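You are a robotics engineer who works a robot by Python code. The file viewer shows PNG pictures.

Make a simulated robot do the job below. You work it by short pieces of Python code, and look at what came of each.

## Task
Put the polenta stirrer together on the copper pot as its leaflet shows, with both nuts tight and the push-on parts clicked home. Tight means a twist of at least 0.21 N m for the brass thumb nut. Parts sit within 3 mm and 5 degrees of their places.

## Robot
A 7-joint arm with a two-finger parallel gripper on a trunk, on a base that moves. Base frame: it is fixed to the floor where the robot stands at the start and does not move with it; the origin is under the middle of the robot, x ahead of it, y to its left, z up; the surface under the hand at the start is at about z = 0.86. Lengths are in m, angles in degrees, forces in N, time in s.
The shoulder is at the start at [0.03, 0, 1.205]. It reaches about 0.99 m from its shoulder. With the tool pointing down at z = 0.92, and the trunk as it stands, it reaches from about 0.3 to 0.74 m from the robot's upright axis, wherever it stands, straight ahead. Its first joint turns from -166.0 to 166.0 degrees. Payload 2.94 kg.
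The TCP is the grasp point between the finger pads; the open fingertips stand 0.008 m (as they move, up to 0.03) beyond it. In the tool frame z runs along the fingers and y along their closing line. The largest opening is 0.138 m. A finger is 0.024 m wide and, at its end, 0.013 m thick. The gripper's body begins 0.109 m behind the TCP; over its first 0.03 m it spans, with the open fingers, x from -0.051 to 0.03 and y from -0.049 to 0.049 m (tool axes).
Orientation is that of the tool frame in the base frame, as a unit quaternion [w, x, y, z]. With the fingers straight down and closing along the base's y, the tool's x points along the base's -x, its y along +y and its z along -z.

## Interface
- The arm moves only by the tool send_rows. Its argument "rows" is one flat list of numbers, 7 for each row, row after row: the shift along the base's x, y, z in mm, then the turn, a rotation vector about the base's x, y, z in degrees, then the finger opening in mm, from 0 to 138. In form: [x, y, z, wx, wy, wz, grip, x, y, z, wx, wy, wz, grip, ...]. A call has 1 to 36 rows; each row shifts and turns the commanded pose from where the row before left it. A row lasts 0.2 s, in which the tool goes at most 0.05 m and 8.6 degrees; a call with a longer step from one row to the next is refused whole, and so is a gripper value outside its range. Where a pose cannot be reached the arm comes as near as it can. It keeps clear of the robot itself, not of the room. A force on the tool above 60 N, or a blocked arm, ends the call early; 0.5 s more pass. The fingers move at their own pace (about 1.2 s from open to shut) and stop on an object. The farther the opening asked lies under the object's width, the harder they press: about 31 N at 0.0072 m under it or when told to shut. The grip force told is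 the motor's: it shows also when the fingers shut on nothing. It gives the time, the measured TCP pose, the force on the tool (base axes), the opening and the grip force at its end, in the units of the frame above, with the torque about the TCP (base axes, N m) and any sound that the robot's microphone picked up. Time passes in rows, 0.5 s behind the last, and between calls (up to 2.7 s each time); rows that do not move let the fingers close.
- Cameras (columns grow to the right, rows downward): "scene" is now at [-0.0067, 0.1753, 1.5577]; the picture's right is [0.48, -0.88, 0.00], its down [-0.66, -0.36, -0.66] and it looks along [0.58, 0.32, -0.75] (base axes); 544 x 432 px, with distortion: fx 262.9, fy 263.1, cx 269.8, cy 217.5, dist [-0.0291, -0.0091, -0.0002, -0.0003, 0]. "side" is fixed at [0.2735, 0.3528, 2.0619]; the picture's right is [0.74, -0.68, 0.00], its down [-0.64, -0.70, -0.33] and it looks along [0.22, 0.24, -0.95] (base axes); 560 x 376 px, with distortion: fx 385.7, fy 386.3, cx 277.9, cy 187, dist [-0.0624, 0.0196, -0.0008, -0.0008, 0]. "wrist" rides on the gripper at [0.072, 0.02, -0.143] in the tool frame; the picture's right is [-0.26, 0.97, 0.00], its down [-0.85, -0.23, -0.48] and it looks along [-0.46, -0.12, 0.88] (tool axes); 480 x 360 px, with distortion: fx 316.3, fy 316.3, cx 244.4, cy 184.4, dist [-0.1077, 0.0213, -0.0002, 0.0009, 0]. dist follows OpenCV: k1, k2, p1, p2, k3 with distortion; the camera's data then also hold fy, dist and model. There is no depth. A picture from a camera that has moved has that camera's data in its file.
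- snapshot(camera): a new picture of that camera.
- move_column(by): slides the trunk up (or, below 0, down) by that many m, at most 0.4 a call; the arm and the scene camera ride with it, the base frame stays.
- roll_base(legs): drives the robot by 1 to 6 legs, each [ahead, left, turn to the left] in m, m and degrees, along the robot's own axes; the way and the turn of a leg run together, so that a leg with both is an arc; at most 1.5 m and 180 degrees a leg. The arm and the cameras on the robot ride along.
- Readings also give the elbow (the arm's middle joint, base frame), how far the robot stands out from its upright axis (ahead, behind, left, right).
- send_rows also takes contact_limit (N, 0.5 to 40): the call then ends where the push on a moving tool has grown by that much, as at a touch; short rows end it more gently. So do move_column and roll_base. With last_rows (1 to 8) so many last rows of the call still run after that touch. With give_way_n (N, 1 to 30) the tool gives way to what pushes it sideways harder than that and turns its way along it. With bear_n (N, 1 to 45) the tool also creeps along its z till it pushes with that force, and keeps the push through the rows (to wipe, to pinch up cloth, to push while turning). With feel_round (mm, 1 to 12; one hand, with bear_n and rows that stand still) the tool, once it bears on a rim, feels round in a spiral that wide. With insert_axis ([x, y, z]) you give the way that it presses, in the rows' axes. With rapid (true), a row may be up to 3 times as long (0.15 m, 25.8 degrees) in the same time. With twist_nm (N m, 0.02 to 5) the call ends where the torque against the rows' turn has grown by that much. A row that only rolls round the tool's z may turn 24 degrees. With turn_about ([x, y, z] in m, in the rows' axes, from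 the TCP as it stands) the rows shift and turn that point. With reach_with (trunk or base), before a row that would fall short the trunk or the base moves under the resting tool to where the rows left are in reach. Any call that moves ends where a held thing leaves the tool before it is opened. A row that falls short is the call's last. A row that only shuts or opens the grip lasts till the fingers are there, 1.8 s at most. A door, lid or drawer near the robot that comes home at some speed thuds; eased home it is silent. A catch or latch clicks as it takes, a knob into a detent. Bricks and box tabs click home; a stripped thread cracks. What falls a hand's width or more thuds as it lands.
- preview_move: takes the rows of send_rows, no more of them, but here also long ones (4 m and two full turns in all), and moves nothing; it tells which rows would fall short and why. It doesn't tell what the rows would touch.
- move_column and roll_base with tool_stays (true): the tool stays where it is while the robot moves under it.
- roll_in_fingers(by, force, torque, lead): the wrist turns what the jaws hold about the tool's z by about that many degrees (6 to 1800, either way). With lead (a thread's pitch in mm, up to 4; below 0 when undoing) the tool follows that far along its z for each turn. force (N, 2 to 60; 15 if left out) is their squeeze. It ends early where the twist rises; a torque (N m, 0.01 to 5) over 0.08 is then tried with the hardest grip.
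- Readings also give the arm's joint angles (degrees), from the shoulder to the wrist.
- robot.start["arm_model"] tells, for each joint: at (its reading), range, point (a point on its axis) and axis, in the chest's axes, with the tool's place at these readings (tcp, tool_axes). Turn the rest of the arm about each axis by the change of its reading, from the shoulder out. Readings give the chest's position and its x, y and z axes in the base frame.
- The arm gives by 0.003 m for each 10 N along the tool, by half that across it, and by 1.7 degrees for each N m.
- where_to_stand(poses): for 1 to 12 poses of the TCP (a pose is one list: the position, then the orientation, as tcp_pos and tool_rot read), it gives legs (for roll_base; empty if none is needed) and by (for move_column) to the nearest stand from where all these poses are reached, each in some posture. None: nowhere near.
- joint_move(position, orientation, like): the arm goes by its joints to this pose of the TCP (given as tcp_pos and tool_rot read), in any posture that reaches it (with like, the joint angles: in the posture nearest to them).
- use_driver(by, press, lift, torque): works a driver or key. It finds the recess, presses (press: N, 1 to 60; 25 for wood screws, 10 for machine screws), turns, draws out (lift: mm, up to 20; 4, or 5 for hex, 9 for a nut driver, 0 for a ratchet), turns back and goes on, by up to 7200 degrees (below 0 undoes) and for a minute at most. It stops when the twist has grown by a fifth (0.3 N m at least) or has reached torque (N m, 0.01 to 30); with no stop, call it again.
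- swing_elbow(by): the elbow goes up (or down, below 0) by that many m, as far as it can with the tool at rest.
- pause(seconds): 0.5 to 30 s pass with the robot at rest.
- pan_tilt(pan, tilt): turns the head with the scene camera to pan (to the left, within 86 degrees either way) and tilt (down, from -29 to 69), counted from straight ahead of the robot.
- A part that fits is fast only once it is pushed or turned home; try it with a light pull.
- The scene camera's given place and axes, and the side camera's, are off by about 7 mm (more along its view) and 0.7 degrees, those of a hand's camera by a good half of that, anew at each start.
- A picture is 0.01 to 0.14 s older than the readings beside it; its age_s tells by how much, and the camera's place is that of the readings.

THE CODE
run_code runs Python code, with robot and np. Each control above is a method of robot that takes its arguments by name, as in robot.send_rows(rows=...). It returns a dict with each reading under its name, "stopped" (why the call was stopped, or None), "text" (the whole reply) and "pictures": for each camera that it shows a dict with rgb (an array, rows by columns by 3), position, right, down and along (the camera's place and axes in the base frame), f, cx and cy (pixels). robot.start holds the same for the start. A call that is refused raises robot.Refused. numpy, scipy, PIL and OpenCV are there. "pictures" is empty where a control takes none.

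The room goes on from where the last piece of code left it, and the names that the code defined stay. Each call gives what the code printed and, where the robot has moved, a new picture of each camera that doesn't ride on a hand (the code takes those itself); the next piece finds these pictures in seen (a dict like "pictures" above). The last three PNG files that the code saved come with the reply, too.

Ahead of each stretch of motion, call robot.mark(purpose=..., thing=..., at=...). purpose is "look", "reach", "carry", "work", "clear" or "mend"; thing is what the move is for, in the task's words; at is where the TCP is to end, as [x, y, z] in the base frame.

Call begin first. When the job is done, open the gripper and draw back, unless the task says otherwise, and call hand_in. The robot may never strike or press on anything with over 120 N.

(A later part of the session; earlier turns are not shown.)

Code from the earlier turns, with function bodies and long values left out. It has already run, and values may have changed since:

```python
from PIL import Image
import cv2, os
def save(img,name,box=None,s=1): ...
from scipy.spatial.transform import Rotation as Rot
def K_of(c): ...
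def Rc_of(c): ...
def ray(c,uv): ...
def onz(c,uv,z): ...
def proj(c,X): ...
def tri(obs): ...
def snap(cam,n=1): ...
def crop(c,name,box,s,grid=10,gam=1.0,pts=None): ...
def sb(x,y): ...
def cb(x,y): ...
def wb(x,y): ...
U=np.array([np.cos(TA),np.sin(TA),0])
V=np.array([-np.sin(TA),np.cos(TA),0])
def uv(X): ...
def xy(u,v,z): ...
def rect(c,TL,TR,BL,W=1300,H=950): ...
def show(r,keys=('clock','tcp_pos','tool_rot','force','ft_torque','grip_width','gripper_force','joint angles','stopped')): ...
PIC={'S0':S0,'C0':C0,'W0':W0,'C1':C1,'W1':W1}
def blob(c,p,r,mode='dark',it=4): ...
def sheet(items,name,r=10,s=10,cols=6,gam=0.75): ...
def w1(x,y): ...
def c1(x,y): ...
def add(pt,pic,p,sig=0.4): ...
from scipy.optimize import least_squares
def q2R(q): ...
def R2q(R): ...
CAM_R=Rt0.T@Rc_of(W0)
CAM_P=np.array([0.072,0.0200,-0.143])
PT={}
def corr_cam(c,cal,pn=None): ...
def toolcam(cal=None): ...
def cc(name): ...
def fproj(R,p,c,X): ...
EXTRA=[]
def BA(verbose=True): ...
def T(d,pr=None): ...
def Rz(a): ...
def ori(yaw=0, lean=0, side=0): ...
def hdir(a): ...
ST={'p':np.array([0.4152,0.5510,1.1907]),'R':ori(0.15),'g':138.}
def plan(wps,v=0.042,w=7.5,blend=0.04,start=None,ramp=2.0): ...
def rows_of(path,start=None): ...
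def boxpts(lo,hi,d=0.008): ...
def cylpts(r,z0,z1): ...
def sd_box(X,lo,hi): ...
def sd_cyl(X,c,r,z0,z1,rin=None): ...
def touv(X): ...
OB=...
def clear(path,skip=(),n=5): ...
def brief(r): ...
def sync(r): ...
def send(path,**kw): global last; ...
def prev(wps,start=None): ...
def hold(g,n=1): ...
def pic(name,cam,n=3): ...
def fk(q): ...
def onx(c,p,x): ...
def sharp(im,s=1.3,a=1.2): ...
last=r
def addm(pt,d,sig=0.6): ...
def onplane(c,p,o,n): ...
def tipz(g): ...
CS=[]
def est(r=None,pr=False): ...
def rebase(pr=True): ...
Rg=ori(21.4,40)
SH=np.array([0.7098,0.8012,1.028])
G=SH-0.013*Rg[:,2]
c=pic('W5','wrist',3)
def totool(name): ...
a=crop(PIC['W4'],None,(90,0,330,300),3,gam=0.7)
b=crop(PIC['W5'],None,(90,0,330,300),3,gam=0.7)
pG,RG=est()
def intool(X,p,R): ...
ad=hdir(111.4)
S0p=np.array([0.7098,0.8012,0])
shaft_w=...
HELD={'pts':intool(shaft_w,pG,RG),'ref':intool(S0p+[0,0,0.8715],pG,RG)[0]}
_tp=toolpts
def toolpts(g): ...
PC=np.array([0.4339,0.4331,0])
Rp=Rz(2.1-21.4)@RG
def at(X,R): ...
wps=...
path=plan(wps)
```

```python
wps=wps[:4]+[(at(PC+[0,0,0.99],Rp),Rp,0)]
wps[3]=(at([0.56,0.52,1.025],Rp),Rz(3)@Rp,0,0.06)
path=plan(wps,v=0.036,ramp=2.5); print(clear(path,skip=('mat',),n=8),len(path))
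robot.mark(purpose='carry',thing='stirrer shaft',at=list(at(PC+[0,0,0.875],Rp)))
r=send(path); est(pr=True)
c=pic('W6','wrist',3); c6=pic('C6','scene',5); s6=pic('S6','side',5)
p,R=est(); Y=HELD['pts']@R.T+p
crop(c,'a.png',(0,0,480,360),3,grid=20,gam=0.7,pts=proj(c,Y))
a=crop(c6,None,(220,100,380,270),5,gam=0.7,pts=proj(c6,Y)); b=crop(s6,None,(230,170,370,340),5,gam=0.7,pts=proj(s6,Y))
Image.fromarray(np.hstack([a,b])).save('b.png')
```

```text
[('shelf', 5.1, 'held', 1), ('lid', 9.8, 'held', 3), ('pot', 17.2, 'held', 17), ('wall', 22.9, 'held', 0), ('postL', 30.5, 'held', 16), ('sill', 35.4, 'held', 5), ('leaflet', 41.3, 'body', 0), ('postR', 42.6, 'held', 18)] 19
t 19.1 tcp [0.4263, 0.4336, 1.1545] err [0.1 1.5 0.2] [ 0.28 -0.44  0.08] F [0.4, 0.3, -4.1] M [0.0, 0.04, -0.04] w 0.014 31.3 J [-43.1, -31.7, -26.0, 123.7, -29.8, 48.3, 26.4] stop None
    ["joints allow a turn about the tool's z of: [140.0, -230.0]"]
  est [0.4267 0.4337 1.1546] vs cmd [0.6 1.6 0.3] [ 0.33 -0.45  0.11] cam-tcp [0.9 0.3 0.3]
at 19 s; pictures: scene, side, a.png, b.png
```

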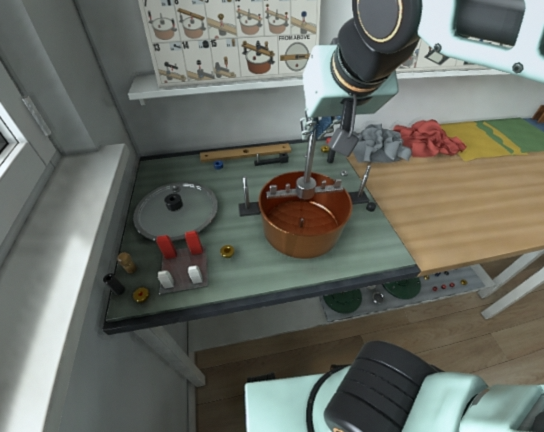

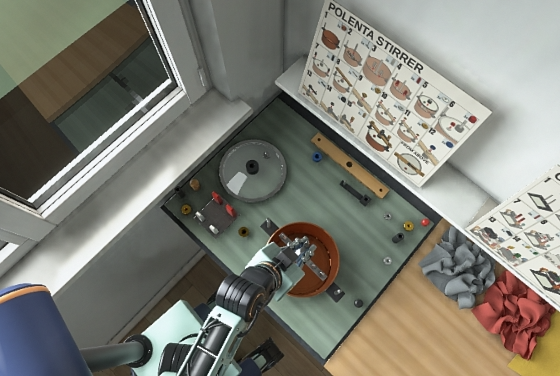

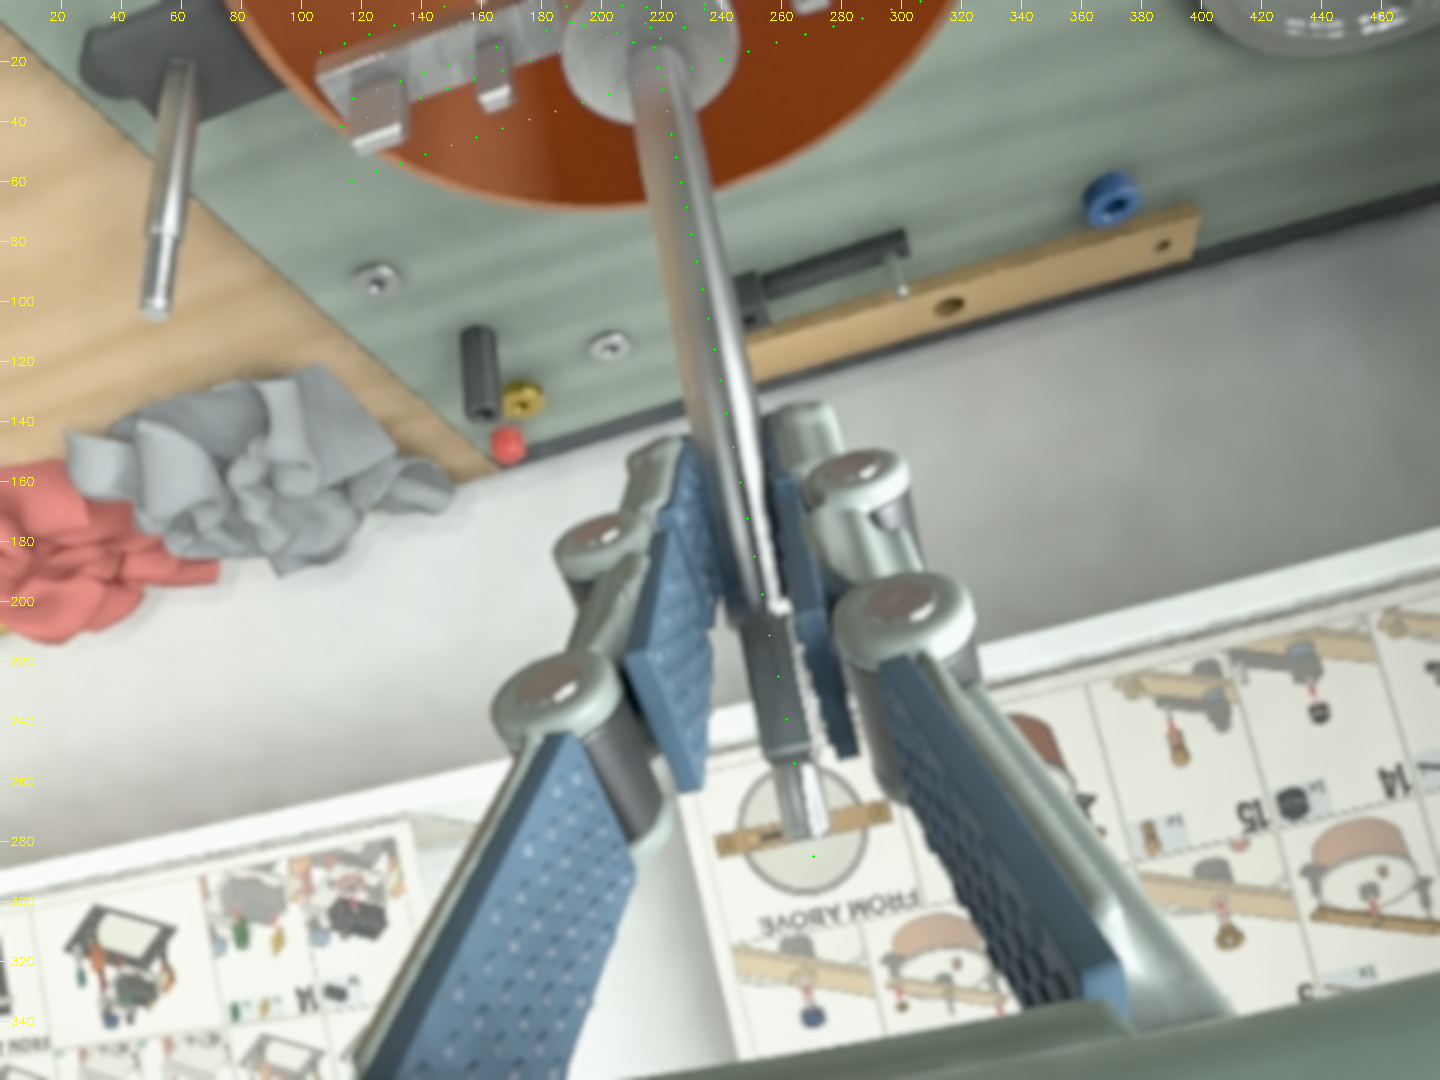

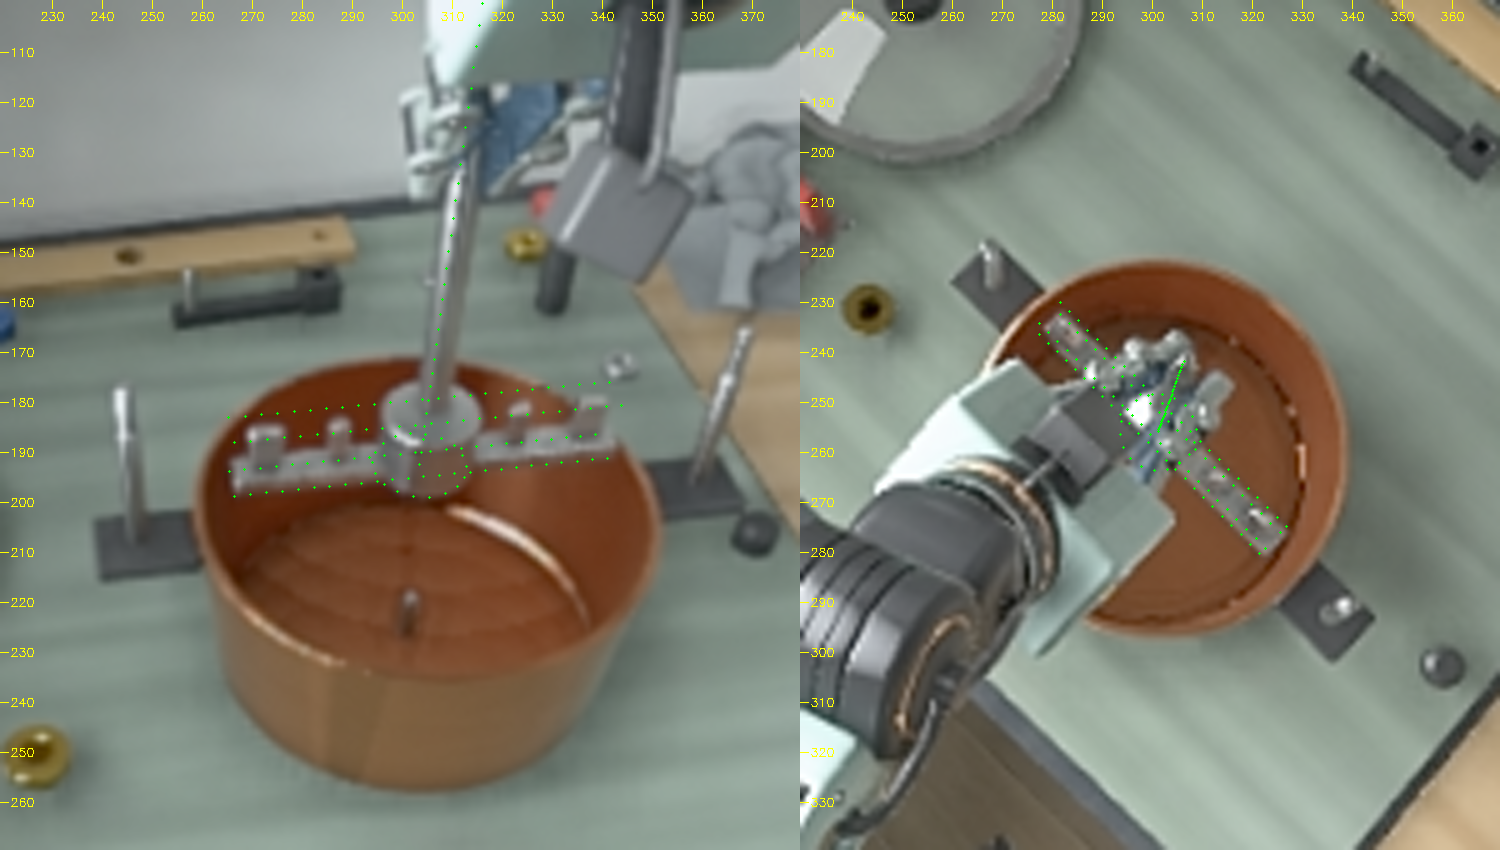

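```python
def autoadd(pic_,lst,sig=0.5):
    c=cc(pic_); it=[]
    for n,mode,rm in lst:
        p=proj(c,PT[n])[0]; r_=rm*c['f']/((PT[n]-c['position'])@c['along'])
        q=blob(c,p,r_,mode); add(n,pic_,q,sig); it.append((n+' '+pic_,c,q))
    return it
it=autoadd('W6',[('hL','dark',0.007),('hC','dark',0.012),('red','red',0.017),('blue','blue',0.02)])
it+=autoadd('C6',[('hL','dark',0.007),('hC','dark',0.012),('hR','dark',0.007),('blue','blue',0.02),('bush','yellow',0.022),('nutL','yellow',0.022),('knob','dark',0.009)])
for pn_,names in (('W6',['postR','wash1','wash2','nutR','spR']),('C6',['pin','postL','postR','earLf','earLb','earRf','black','wash1']),('W4',['hubtop','inR','outR','shtop'])):
    for n in names: it.append((n+' '+pn_,cc(pn_),proj(cc(pn_),PT[n])[0]))
p,R=est()
HT={n:intool(PT[n],pG,RG)[0] for n in('hubtop','inL','inR','outL','outR','shtop')}
for pn_,names in (('W6',['hubtop','inR','outR','shtop']),('C6',['hubtop','inL','inR','outL','outR']),('S6',['outL','outR','inR'])):
    for n in names: it.append(('h '+n+' '+pn_,cc(pn_),proj(cc(pn_),R@HT[n]+p)[0]))
sheet(it,'a.png',r=10,s=10,cols=7)
```

```text
at 19 s; pictures: a.png
```

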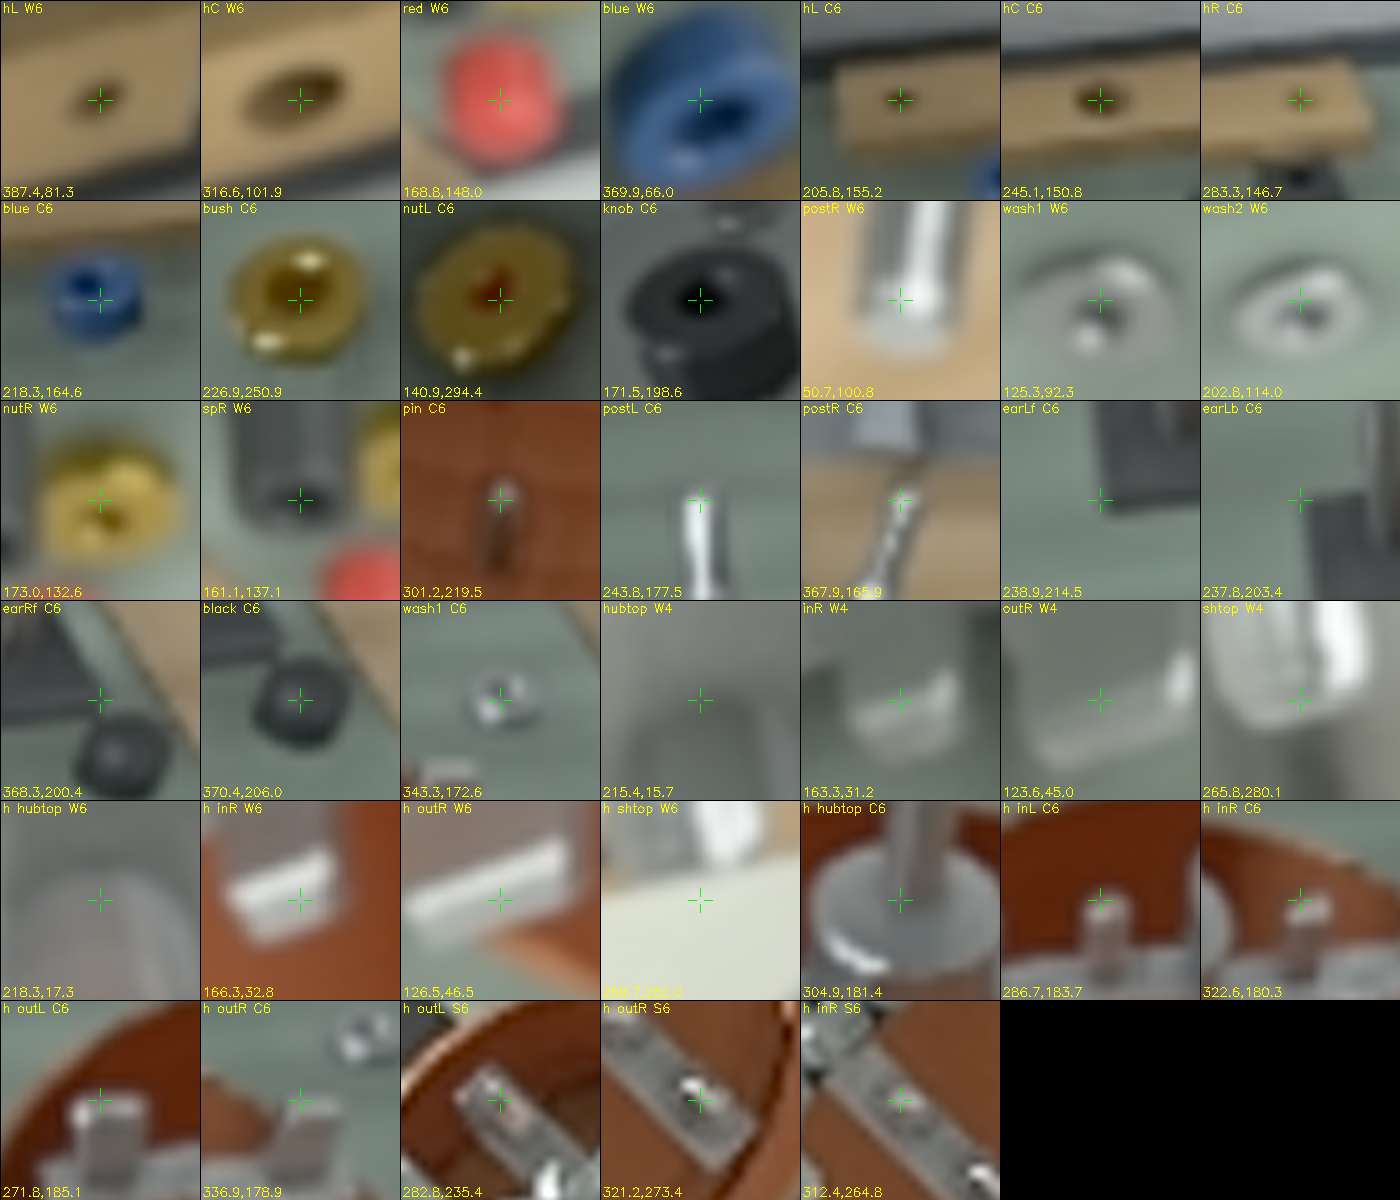

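```python
for n,p_ in {'hC':(316.2,101.7),'postR':(51.2,103.3),'wash1':(125.9,93.8),'wash2':(203.1,115.5),'nutR':(173.8,133.1),'spR':(161.1,137.4)}.items(): add(n,'W6',p_,0.6)
for n,p_ in {'pin':(301.6,219.2),'postL':(244,177.2),'postR':(368.3,165.7),'earLf':(239.7,214.8),'earLb':(238.4,203.1),'black':(370.5,206.3),'wash1':(343.7,172.9)}.items(): add(n,'C6',p_,0.5)
add('inR','W4',(163.6,33.7),0.7); add('outR','W4',(124.8,47.5),0.7)
addm('6inR',{'W6':(164.6,33.1),'C6':(323.6,181.1),'S6':(313.2,264.6)});addm('6outR',{'W6':(125.5,46.2),'C6':(338.2,179.7),'S6':(321.4,272.7)})
addm('6outL',{'C6':(272.6,185.9),'S6':(283.5,236.2)}); addm('6hub',{'W6':(216.3,15.8),'C6':(305.4,182.2)},0.8)
EXTRA.append(lambda P,fp:[*((P['6outL']+P['6outR']-2*P['6hub'])[:2]/0.0006),(np.linalg.norm(P['6outL']-P['6outR'])-np.linalg.norm(P['outL']-P['outR']))/0.0004,(P['6outL'][2]-P['6outR'][2])/0.0015,*((P['6inR']-P['6outR']-(P['6outL']-P['6outR'])*(0.032/0.144))/0.0004)])
BA()
p,R=est(); print('pred hub',R@HT['hubtop']+p,'ref',R@HELD['ref']+p)
```

```text
cost 39.43428912806567 503
wrist [-1.8 -0.7  0. ] [ 0.05 -0.11  0.29] sd [0.3 0.6 1. ] [0.12 0.09 0.05]
scene [-8.1 -3.6  2.9] [0.2  0.2  0.13] sd [1.6 1.7 1.6] [0.13 0.12 0.1 ]
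side [ 1.  -1.5  4.2] [ 0.08 -0.1  -0.01] sd [3.3 3.5 2.2] [0.17 0.16 0.11]
6hub [0.436  0.4344 1.0192] [1.5 0.6 1.9] {}
6inR [0.4376 0.3943 1.0192] [1.4 0.7 1.7] {}
6outL [0.4334 0.5063 1.0193] [1.8 0.8 1.9] {}
6outR [0.4386 0.3624 1.0191] [1.5 0.8 1.7] {'S6': [0.2, 1.0]}
black [0.4801 0.2296 0.8801] [1.5 1.  2.3] {}
blue [0.7162 0.6472 0.8801] [1.7 0.7 1.6] {}
bush [0.3713 0.6195 0.8866] [1.2 0.8 2.1] {}
earLb [0.4461 0.5842 0.9639] [1.2 0.8 1.4] {}
earLf [0.4106 0.5827 0.9639] [1.1 0.8 1.4] {}
earRb [0.4568 0.2827 0.9639] [1.2 0.9 1.5] {}
earRf [0.4216 0.2814 0.9639] [1.1 0.8 1.4] {}
hC [0.7749 0.5562 0.8854] [1.6 0.8 1.4] {}
hL [0.7646 0.6875 0.8854] [1.5 0.7 1.4] {}
hR [0.7862 0.4244 0.8854] [1.6 0.8 1.4] {}
hubtop [0.7098 0.8013 0.9045] [1.7 0.8 1.8] {}
inL [0.6952 0.8386 0.9032] [1.8 1.1 1.7] {}
inR [0.7243 0.7642 0.9032] [1.8 0.7 1.7] {}
knob [0.527  0.7564 0.9217] [2.2 1.3 2.6] {}
nutL [0.2838 0.7987 0.882 ] [1.6 1.6 3.2] {}
nutR [0.7636 0.2848 0.883 ] [2.  1.1 2. ] {}
outL [0.6833 0.8684 0.9033] [1.8 1.1 1.7] {}
outR [0.7362 0.7344 0.9033] [1.8 0.7 1.7] {}
pin [0.4336 0.4331 0.9033] [1.  0.6 1.6] {}
postL [0.4286 0.565  1.0522] [1.  0.6 1.1] {}
postR [0.4384 0.3012 1.0523] [1.  0.7 1.1] {}
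red [0.813  0.2557 0.8815] [2.  1.1 1.9] {}
shelfB [0.7038 0.8379 1.1067] [2.5 1.4 1.1] {}
shelfT [0.702  0.8367 1.1216] [2.3 1.3 1.1] {}
shtop [0.7099 0.8011 1.0864] [1.7 0.8 1.1] {'C1': [-0.0, -0.9]}
sillT [0.6258 0.8596 1.0318] [3.7 3.6 2.8] {}
spR [0.7035 0.2835 0.9269] [1.8 1.  1.7] {}
wash1 [0.6375 0.2561 0.8751] [1.8 1.  2. ] {}
wash2 [0.7418 0.3506 0.8763] [2. 1. 2.] {}
{'A': array([0.0121, 0.0699, 0.0076]), 'A50': array([0.0117, 0.0257, 0.0298]), 'B': array([ 0.0115,  0.0712, -0.0255]), 'B50': array([ 0.0117,  0.0271, -0.0039]), 'C': array([ 0.012 ,  0.0713, -0.0324]), 'D': array([ 0.0117,  0.0724, -0.0659]), 'D50': array([ 0.0116,  0.028 , -0.0439])}
fing [[-0.2, 0.5], [0.2, 0.1], [-0.9, -0.2], [0.1, -0.4], [0.0, 0.4], [0.0, 0.6], [0.2, -0.1], [0.0, -0.7], [-0.4, -0.2], [-0.2, -0.2], [0.2, 0.4], [-0.3, 0.1], [-0.7, -0.3], [0.4, -0.5], [0.4, 0.6], [0.6, -0.1], [-0.4, 0.2], [-0.5, 0.2], [0.6, -0.2], [0.6, 0.3], [-0.4, -0.1], [0.2, -0.1], [-0.3, -0.4], [0.4, 0.2]]
{'C0': [-0.16, -0.14, -0.01, -0.02, 0.0, -0.01], 'C1': [0.14, -0.06, 0.09, -0.02, -0.0, 0.01], 'C2': [0.04, 0.01, -0.07, 0.0, 0.01, 0.0], 'C3': [0.07, 0.0, 0.08, 0.01, -0.01, -0.02], 'C6': [0.06, 0.19, -0.08, 0.01, -0.01, 0.0], 'S0': [0.0, 0.0, -0.0, 0.0, -0.0, 0.0], 'S6': [-0.0, -0.0, -0.0, -0.0, 0.0, -0.0], 'W0': [0.29, -0.03, 0.28, 0.03, -0.03, -0.01], 'W1': [-0.24, -0.35, -0.06, -0.02, 0.03, -0.0], 'W3': [0.41, 0.39, 0.19, 0.0, -0.04, 0.02], 'W4': [-0.47, -0.12, -0.25, -0.01, 0.03, -0.01], 'W6': [-0.2, 0.1, -0.09, 0.03, 0.01, -0.01]}
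pred hub [0.43552013 0.43558843 1.02291611] ref [0.43575049 0.435679   0.99041364]
at 19 s; pictures: none, as the robot has not moved
```

```python
p,R=est(); HELD['ref']=HELD['ref']+R.T@np.array([0.0003,-0.0008,-0.001]); PC=np.array([0.4336,0.4331,0])
rebase()
path=plan([(at(PC+[0,0,0.915],Rp),Rp,0)],v=0.022); print(clear(path,skip=('mat',)),len(path))
r=send(path); p,R=est(pr=True); print('ref',R@HELD['ref']+p)
c=pic('W7','wrist',3); c7=pic('C7','scene',5); s7=pic('S7','side',5)
it=[]
for pn_,names in (('W7',['inR','outR']),('C7',['hubtop','inL','inR','outL','outR']),('S7',['outL','outR','inR'])):
    for n in names: it.append(('h '+n+' '+pn_,cc(pn_),proj(cc(pn_),R@HT[n]+p+[0.0003,-0.0008,-0.002])[0]))
for pn_,names in (('C7',['pin','postL','postR','earLf']),):
    for n in names: it.append((n+' '+pn_,cc(pn_),proj(cc(pn_),PT[n])[0]))
sheet(it,'a.png',r=10,s=10,cols=7)
crop(c7,'b.png',(230,130,380,270),8,gam=0.7,pts=proj(c7,[PC+[0,0,z] for z in np.arange(0.875,1.1,0.01)]))
```

```text
est [0.4267 0.4337 1.1546] vs cmd [0.6 1.6 0.3] [ 0.33 -0.45  0.11] cam-tcp [0.9 0.3 0.3]
[('pot', 10.4, 'held', 1), ('postL', 40.0, 'held', 0), ('postR', 43.5, 'held', 5), ('lid', 144.6, 'held', 5), ('shelf', 282.0, 'fing', 1)] 6
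t 20.8 tcp [0.4251, 0.4327, 1.0799] err [-0.5 -0.2 -0.4] [0.05 0.03 0.36] F [-0.2, -0.3, -4.9] M [0.0, 0.01, 0.04] w 0.014 31.2 J [-40.9, -29.5, -28.1, 134.3, -33.7, 36.3, 30.1] stop None
    ["joints allow a turn about the tool's z of: [130.0, -230.0]"]
  est [0.4252 0.4324 1.0806] vs cmd [-0.4 -0.5  0.3] [0.03 0.1  0.28] cam-tcp [ 0.2 -0.5  1.3]
ref [0.43291529 0.43276028 0.91525394]
at 21 s; pictures: scene, side, a.png, b.png
```

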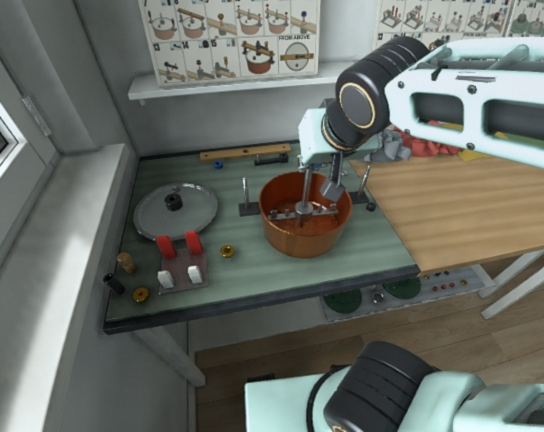

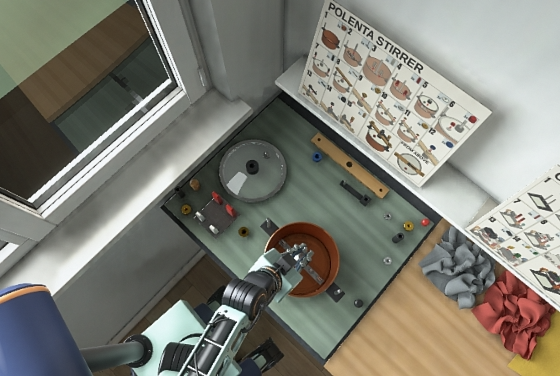

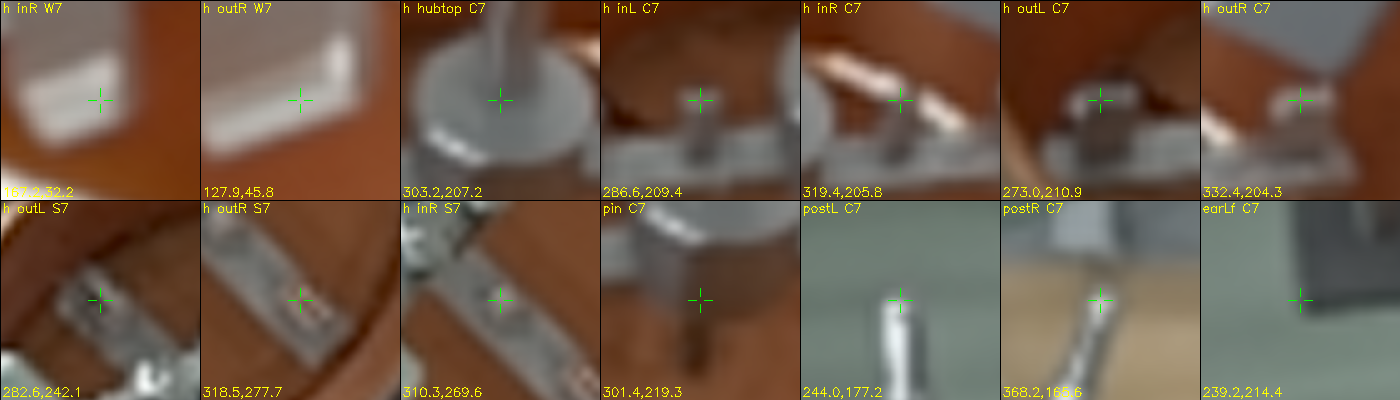

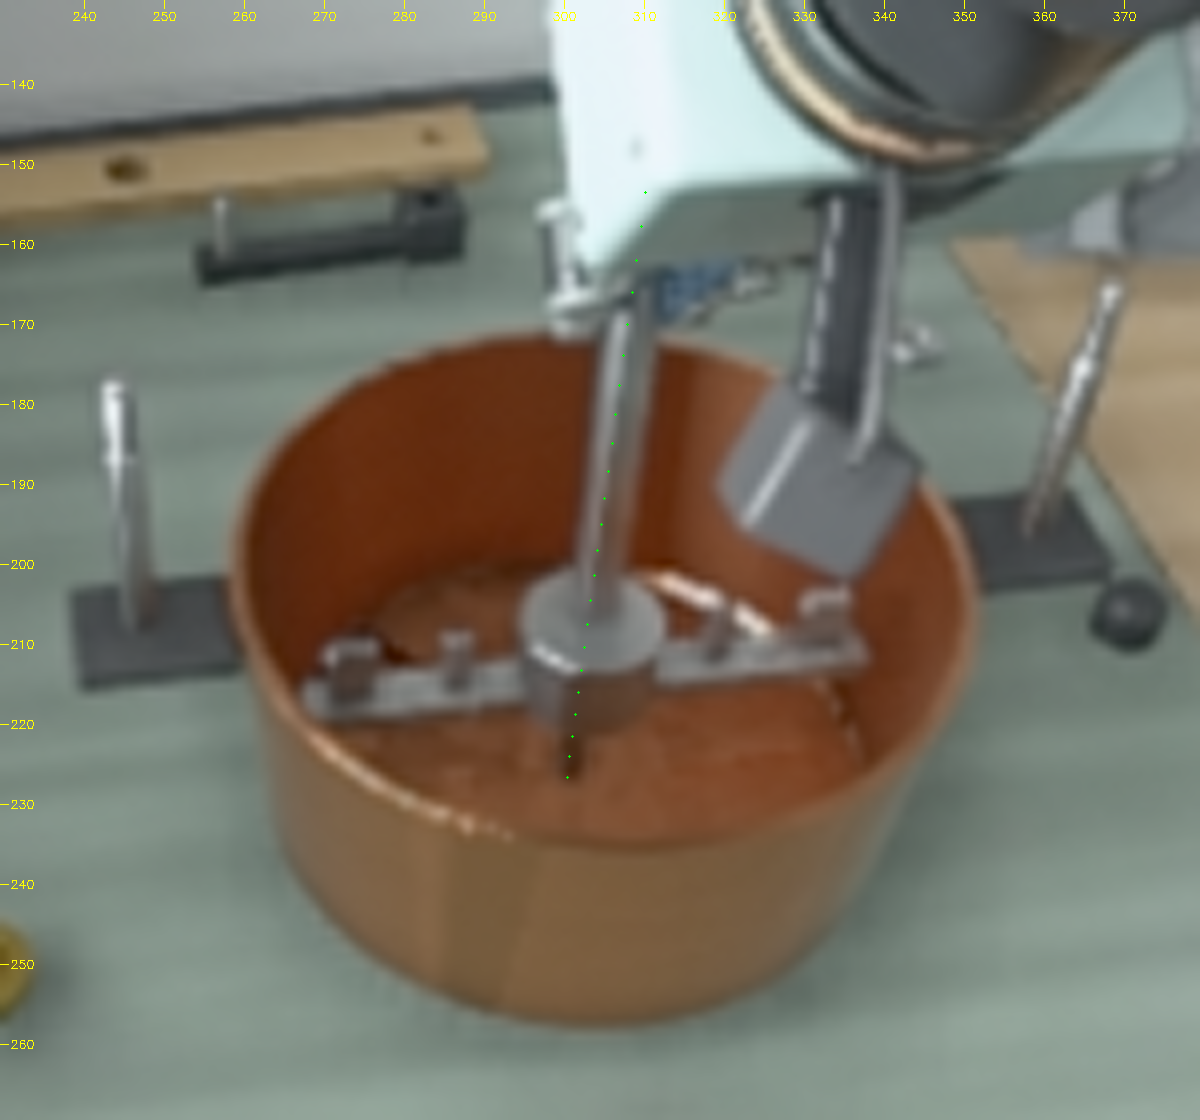

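```python
def line(d,step=0.004,g=None,R=None):
    d=np.array(d,float); n=max(1,int(np.ceil(np.linalg.norm(d)/step-1e-6)))
    return [(ST['p']+d*(i+1)/n,ST['R'] if R is None else R,ST['g'] if g is None else g) for i in range(n)]
path=line([0.0004,0.0002,-0.005],0.005); 
path+=[(path[-1][0]+[0,0,-0.005*(i+1)],ST['R'],0) for i in range(8)]
robot.mark(purpose='carry',thing='stirrer shaft',at=list(at(PC+[0,0,0.875],Rp)))
r=send(path,contact_limit=7); p,R=est(pr=True); print('ref',R@HELD['ref']+p)
c=pic('W8','wrist',3); c8=pic('C8','scene',5)
crop(c8,'b.png',(230,130,380,270),8,gam=0.7,pts=proj(c8,[PC+[0,0,z] for z in np.arange(0.875,1.1,0.01)]))
```

```text
t 23.5 tcp [0.426, 0.4337, 1.0426] err [0.  0.6 7.3] [-0.13  0.13  0.18] F [-0.2, -1.3, -2.6] M [-0.06, 0.05, 0.01] w 0.014 31.0 J [-38.5, -26.2, -28.5, 139.2, -35.6, 28.4, 32.1] stop stopped in row 10: the force on the tool changed by as much as was asked; the commanded pose now lies on the row's line, as far along as the tool got
    ["joints allow a turn about the tool's z of: [110.0, -240.0]", "stopped in row 10: the force on the tool changed by as much as was asked; the commanded pose now lies on the row's line, as far along as the tool got"]
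  est [0.4263 0.4332 1.0426] vs cmd [ 0.3 -0.5 -0. ] [-0.02  0.04  0.03] cam-tcp [ 0.7 -1.1 -0. ]
ref [0.43386125 0.43294141 0.87727658]
at 24 s; pictures: scene, side, b.png
```

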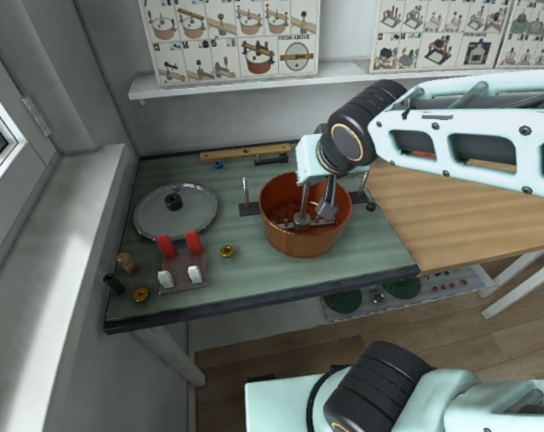

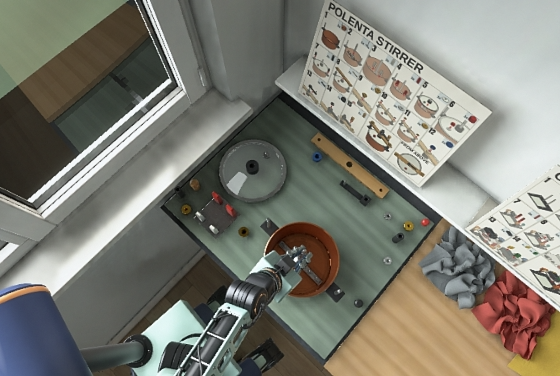

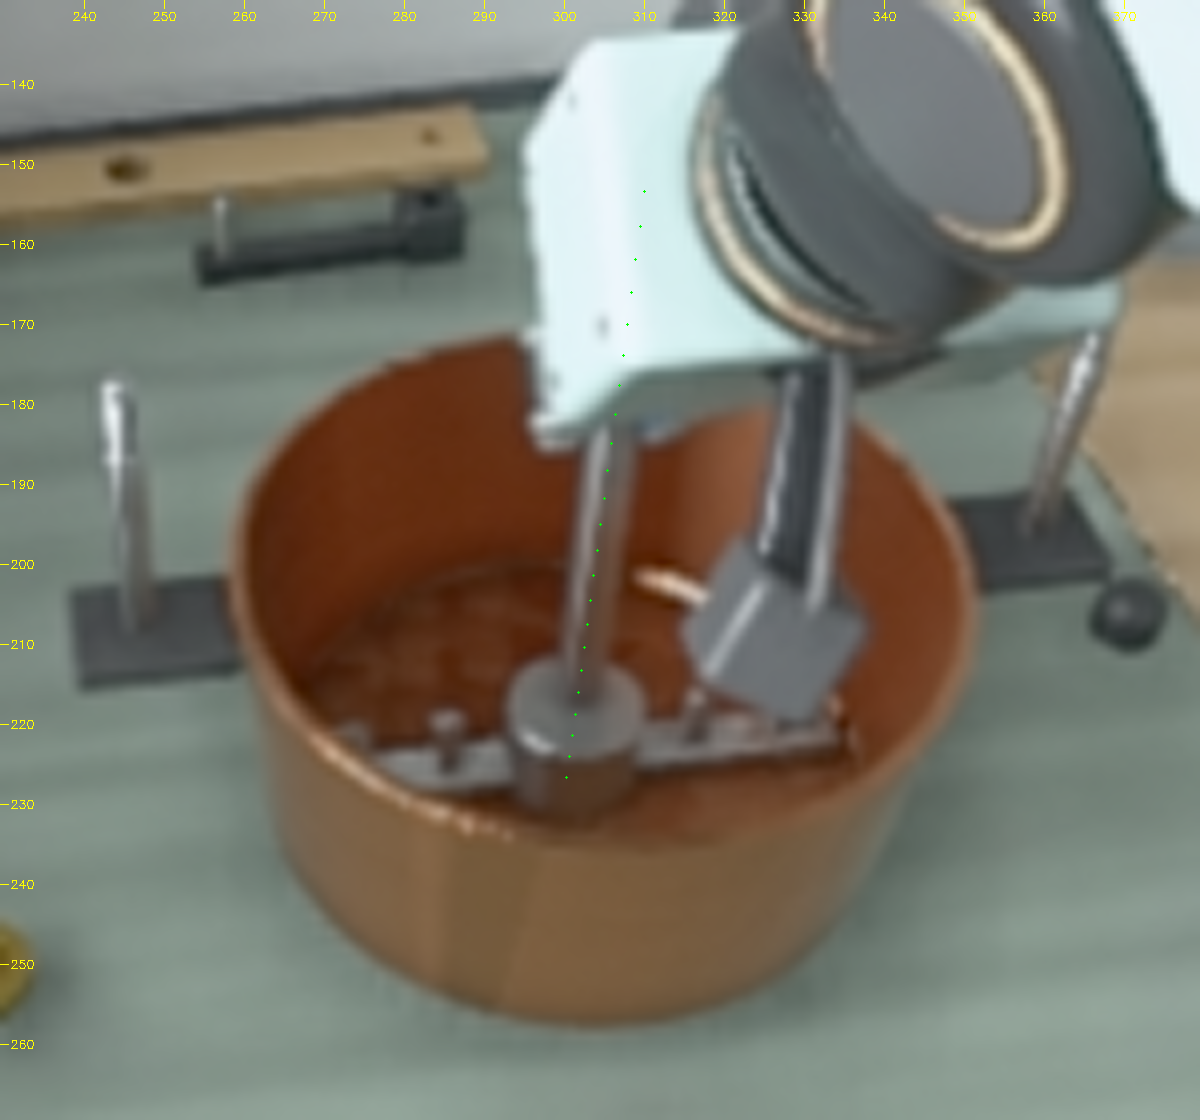

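```python
a=crop(cc('C6'),None,(145,222,215,300),10,gam=0.7); b=crop(cc('S0'),None,(180,175,250,253),10,gam=0.7)
Image.fromarray(np.hstack([a,b])).save('a.png')
a=crop(cc('C2'),None,(165,258,235,336),10,gam=0.7); b=crop(cc('C0'),None,(145,185,215,263),10,gam=0.7)
Image.fromarray(np.hstack([a,b])).save('b.png')
crop(cc('W1'),'c.png',(310,0,430,60),10,gam=0.7)
```

```text
at 24 s; pictures: a.png, b.png, c.png
```

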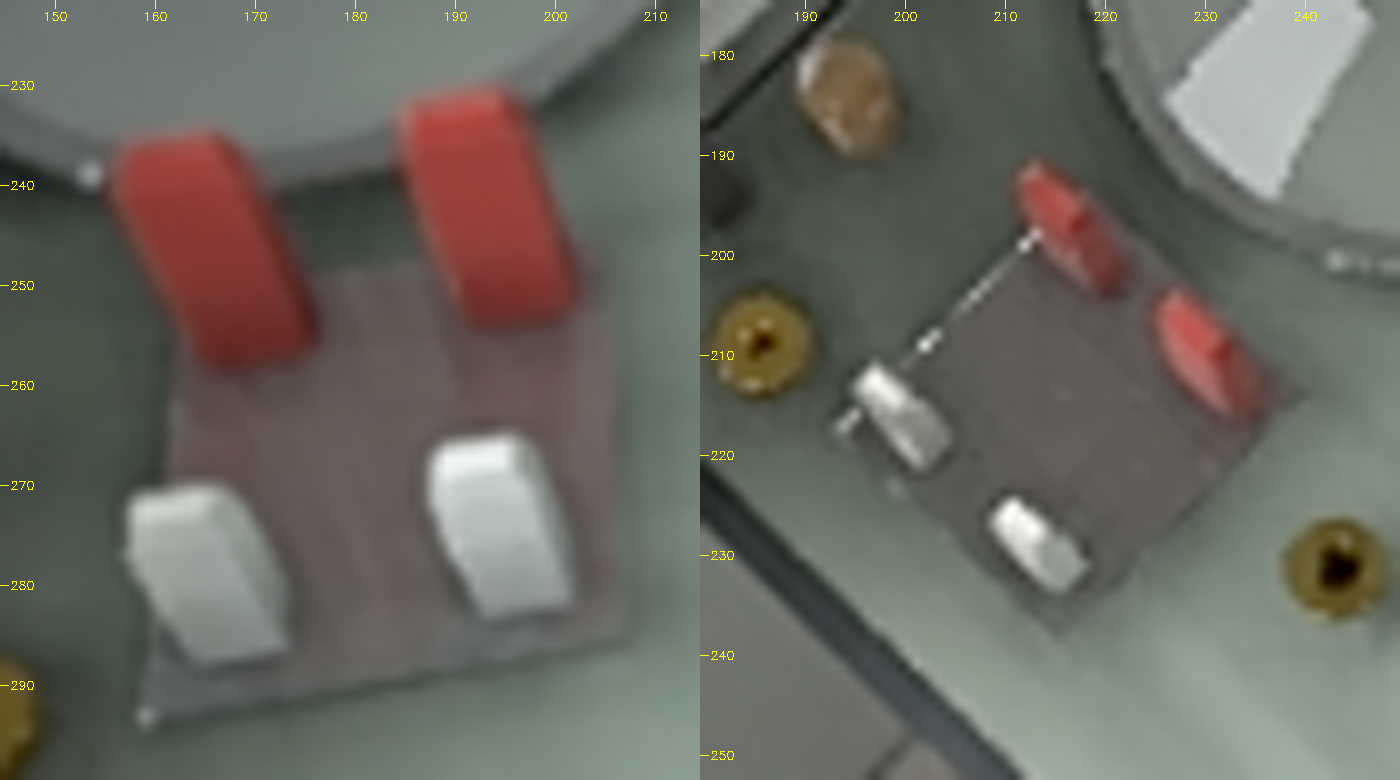

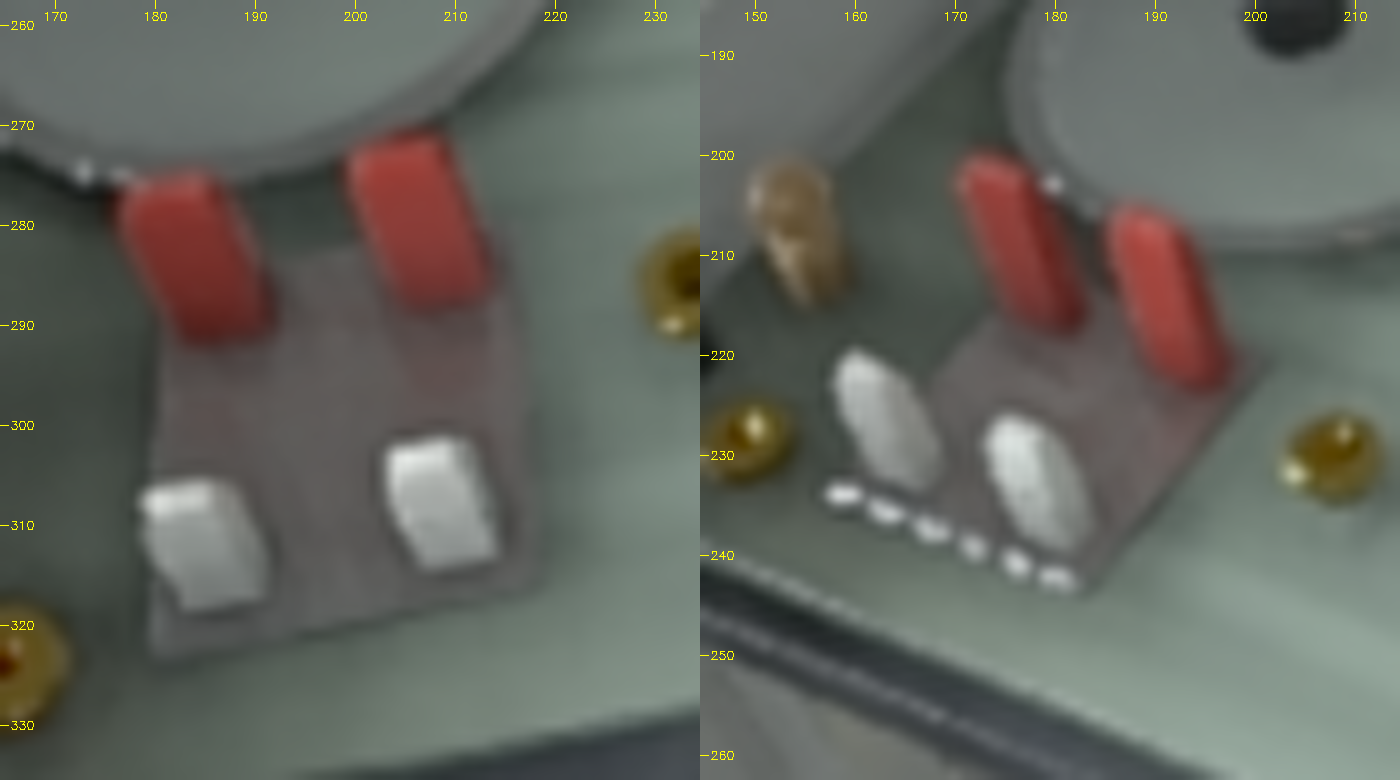

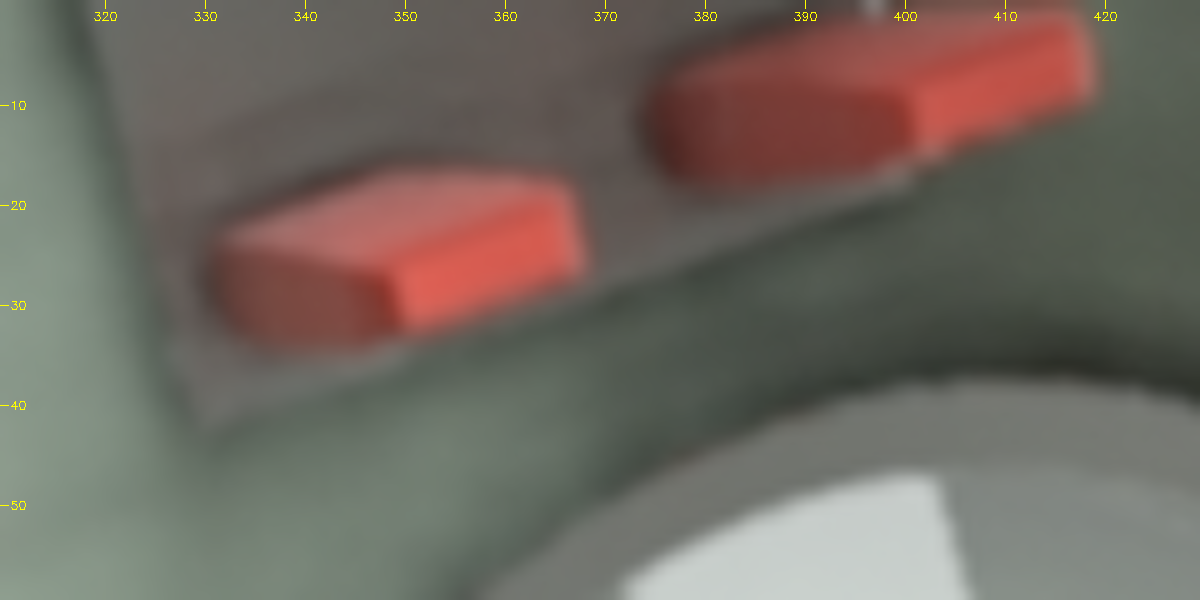

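```python
from scipy.spatial import ConvexHull
from scipy.ndimage import map_coordinates, gaussian_filter
def hull_samples(c,X,step=2.0):
    q=proj(c,X); h=ConvexHull(q).vertices; out=[]
    L=np.linalg.norm(q[np.roll(h,-1)]-q[h],axis=1); S=np.r_[0,np.cumsum(L)]
    for s in np.arange(0.3,S[-1],step):
        i=np.searchsorted(S,s,'right')-1; t=(s-S[i])/L[i]; a,b=h[i],h[(i+1)%len(h)]
        d=(q[b]-q[a])/L[i]; out.append((a,b,t,np.array([d[1],-d[0]]),q[a]+t*(q[b]-q[a])))
    return out
def chan(img,mode):
    img=img.astype(float)
    if mode=='rgb': return img
    if mode=='red': return (img[...,0]-img[...,1])[...,None]
    if mode=='yellow': return (img[...,0]-img[...,2])[...,None]
    if mode=='blue': return (img[...,2]-img[...,0])[...,None]
    if mode=='gray': return img.mean(2)[...,None]
def edge_find(im,p,n,w,sign=0):
    ts=np.arange(-w-1,w+1.01,0.25); xy_=p[None]+ts[:,None]*n[None]
    if xy_.min()<1 or xy_[:,0].max()>im.shape[1]-2 or xy_[:,1].max()>im.shape[0]-2: return None
    v=np.stack([map_coordinates(im[...,k],[xy_[:,1],xy_[:,0]],order=3,prefilter=False) for k in range(im.shape[2])],1)
    d=(v[4:]-v[:-4]); g=np.linalg.norm(d,axis=1) if not sign else np.maximum(sign*d.sum(1),0); tt=ts[2:-2]
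    gw=g*np.exp(-0.5*(tt/(1.5*w))**2); i=np.argmax(gw)
    if i==0 or i==len(g)-1: return None
    m=np.abs(tt-tt[i])<=1.01; ww=np.maximum(g[m]-0.6*g[i],0)
    if ww.sum()<=0: return None
    return (ww*tt[m]).sum()/ww.sum(),g[i]
def fitmodel(fn,x0,sd,cams,mode='rgb',ws=(3,2,1.5,1.5),mask=None,gmin=4,sign=0,name=None,zoom=None,pr=True):
    x0=np.array(x0,float); sd=np.array(sd,float); x=x0.copy(); ims=[chan(c['rgb'],mode) for c in cams]
    for w in ws:
        D=[]
        for ci,c in enumerate(cams):
            for pi,X in enumerate(fn(x)):
                others=[Y for j,Y in enumerate(fn(x)) if j!=pi]
                for a,b,t,n,p in hull_samples(c,X):
                    if mask and not mask(ci,pi,p,X[a]*(1-t)+X[b]*t): continue
                    e=edge_find(ims[ci],p,n,w,sign)
                    if e and e[1]>gmin: D.append((ci,pi,a,b,t,n,p+e[0]*n))
        def f(y):
            Xs=fn(y); Q={}
            out=[]
            for ci,pi,a,b,t,n,p in D:
                if (ci,pi) not in Q: Q[(ci,pi)]=proj(cams[ci],Xs[pi])
                q=Q[(ci,pi)]; out.append((q[a]*(1-t)+q[b]*t-p)@n/0.5)
            return np.r_[out,(y-x0)/sd]
        s=least_squares(f,x,loss='cauchy',f_scale=1.2,x_scale=sd); x=s.x
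    if pr: print('fit',np.round(x,4).tolist(),'n',len(D),'mad px',round(float(np.median(np.abs(s.fun[:len(D)])))*0.5,2))
    if name is not None: overlay(fn(x),cams,name,[[d[6] for d in D if d[0]==ci] for ci in range(len(cams))],zoom)
    return x
def overlay(Xs,cams,name,pts=None,size=None,gam=0.7,pad=8):
    size=size or (700 if len(cams)<=2 else 460); cells=[]
    for ci,c in enumerate(cams):
        q=np.vstack([proj(c,X) for X in Xs]); m=(q.min(0)+q.max(0))/2; r=(q.max(0)-q.min(0)).max()/2+pad; s=size/(2*r)
        g=(np.arange(size)-size/2+.5)/s; gx,gy=np.meshgrid(g,g)
        pa=cv2.remap(c['rgb'].astype(np.float32),(gx+m[0]).astype(np.float32),(gy+m[1]).astype(np.float32),cv2.INTER_CUBIC)
        pa=np.ascontiguousarray((255*(np.clip(pa,0,255)/255)**gam).astype(np.uint8)); tf=lambda p:((np.array(p)-m)*s+size/2-.5)
        for X in Xs:
            q=proj(c,X)
            if len(X)>2: q=q[ConvexHull(q).vertices]
            cv2.polylines(pa,[np.round(tf(q)*16).astype(np.int32)],True,(0,255,0),1,cv2.LINE_AA,4)
        if pts:
            for p in pts[ci]: cv2.circle(pa,tuple(np.round(tf(p)).astype(int).tolist()),1,(255,0,255),-1)
        cv2.putText(pa,'c %.1f,%.1f x%.1f'%(m[0],m[1],s),(3,14),0,0.45,(255,255,0),1); cells.append(pa)
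    cols=min(3,len(cells))
    while len(cells)%cols: cells.append(np.zeros_like(cells[0]))
    Image.fromarray(np.vstack([np.hstack(cells[i:i+cols]) for i in range(0,len(cells),cols)])).save(name)
def paddle(cx,cy,yaw,w,t,z0,z1,ch=0.003,ch2=0.0):
    a,b=hdir(yaw+90),hdir(yaw); o=np.array([cx,cy,0])
    return np.array([o+a*sa*(w/2-dw)+b*sb_*(t/2-dt)+[0,0,z] for z,dw,dt in((z0,0,0),(z1-ch,0,0),(z1,ch,ch2)) for sa in(-1,1) for sb_ in(-1,1)])
def cyl(cx,cy,r,z0,z1,n=36,r1=None):
    a=np.linspace(0,2*np.pi,n,endpoint=False); r1=r if r1 is None else r1
    return np.vstack([np.stack([cx+rr*np.cos(a),cy+rr*np.sin(a),np.full(n,z)],1) for rr,z in((r,z0),(r1,z1))])
w2=T({'C6':(191.7,267),'S0':(211.3,226.5),'C2':(206.7,303),'C0':(176,227.8)},'wh2')
w1_=T({'C6':(161.8,272.3),'S0':(197.3,213.2),'C2':(182.2,307.2),'C0':(160.5,221.5)},'wh1')
r2=T({'C6':(189.8,232.8),'S0':(229,207.2),'C2':(203.8,272.7),'C0':(188.7,206.7),'W1':(357.8,25.2)},'red2')
r1=T({'C6':(161,236.6),'S0':(215.2,194.2),'C2':(180.8,276.6),'C0':(174,201.8),'W1':(409.5,8.8)},'red1')
cams=[cc(k) for k in('C6','S0','C2','C0')]
fw=lambda x:[paddle(x[0],x[1],x[4],x[5],x[6],x[7],x[8]),paddle(x[2],x[3],x[4],x[5],x[6],x[7],x[8])]
xw=fitmodel(fw,[*w1_[:2],*w2[:2],5,0.02,0.011,0.878,w2[2]],[.003]*4+[3,.003,.003,.003,.004],cams,'gray',ws=(1.5,1.5,1.2),sign=-1,name='a.png')
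xr=fitmodel(fw,[*r1[:2],*r2[:2],5,0.026,0.011,0.878,r2[2]],[.003]*4+[3,.003,.003,.003,.004],cams+[cc('W1')],'red',ws=(1.5,1.5,1.2),sign=-1,name='b.png')
```

```text
wh2 [0.307  0.6849 0.9313] uv [0.3638 0.6565 0.9313] [[0.11, 0.2], [0.22, 0.0], [-0.03, 0.16], [-0.14, -0.22]]
wh1 [0.3017 0.7444 0.9322] uv [0.3636 0.7162 0.9322] [[-0.54, -0.27], [0.4, 0.17], [0.05, 0.26], [-0.15, 0.03]]
red2 [0.3821 0.6908 0.9515] uv [0.4391 0.656  0.9515] [[0.06, -0.52], [-0.42, -0.28], [0.48, 0.23], [0.09, 0.3], [0.54, 0.32]]
red1 [0.3783 0.7508 0.9497] uv [0.4405 0.7162 0.9497] [[0.4, -0.01], [-0.25, -0.39], [0.33, 0.13], [-0.03, -0.02], [0.13, -0.08]]
fit [0.3021, 0.7445, 0.3067, 0.6852, 4.9088, 0.0188, 0.0118, 0.8801, 0.9275] n 161 mad px 0.24
fit [0.3775, 0.7508, 0.3825, 0.6909, 6.3316, 0.0249, 0.0105, 0.8789, 0.9479] n 290 mad px 0.21
at 24 s; pictures: a.png, b.png
```

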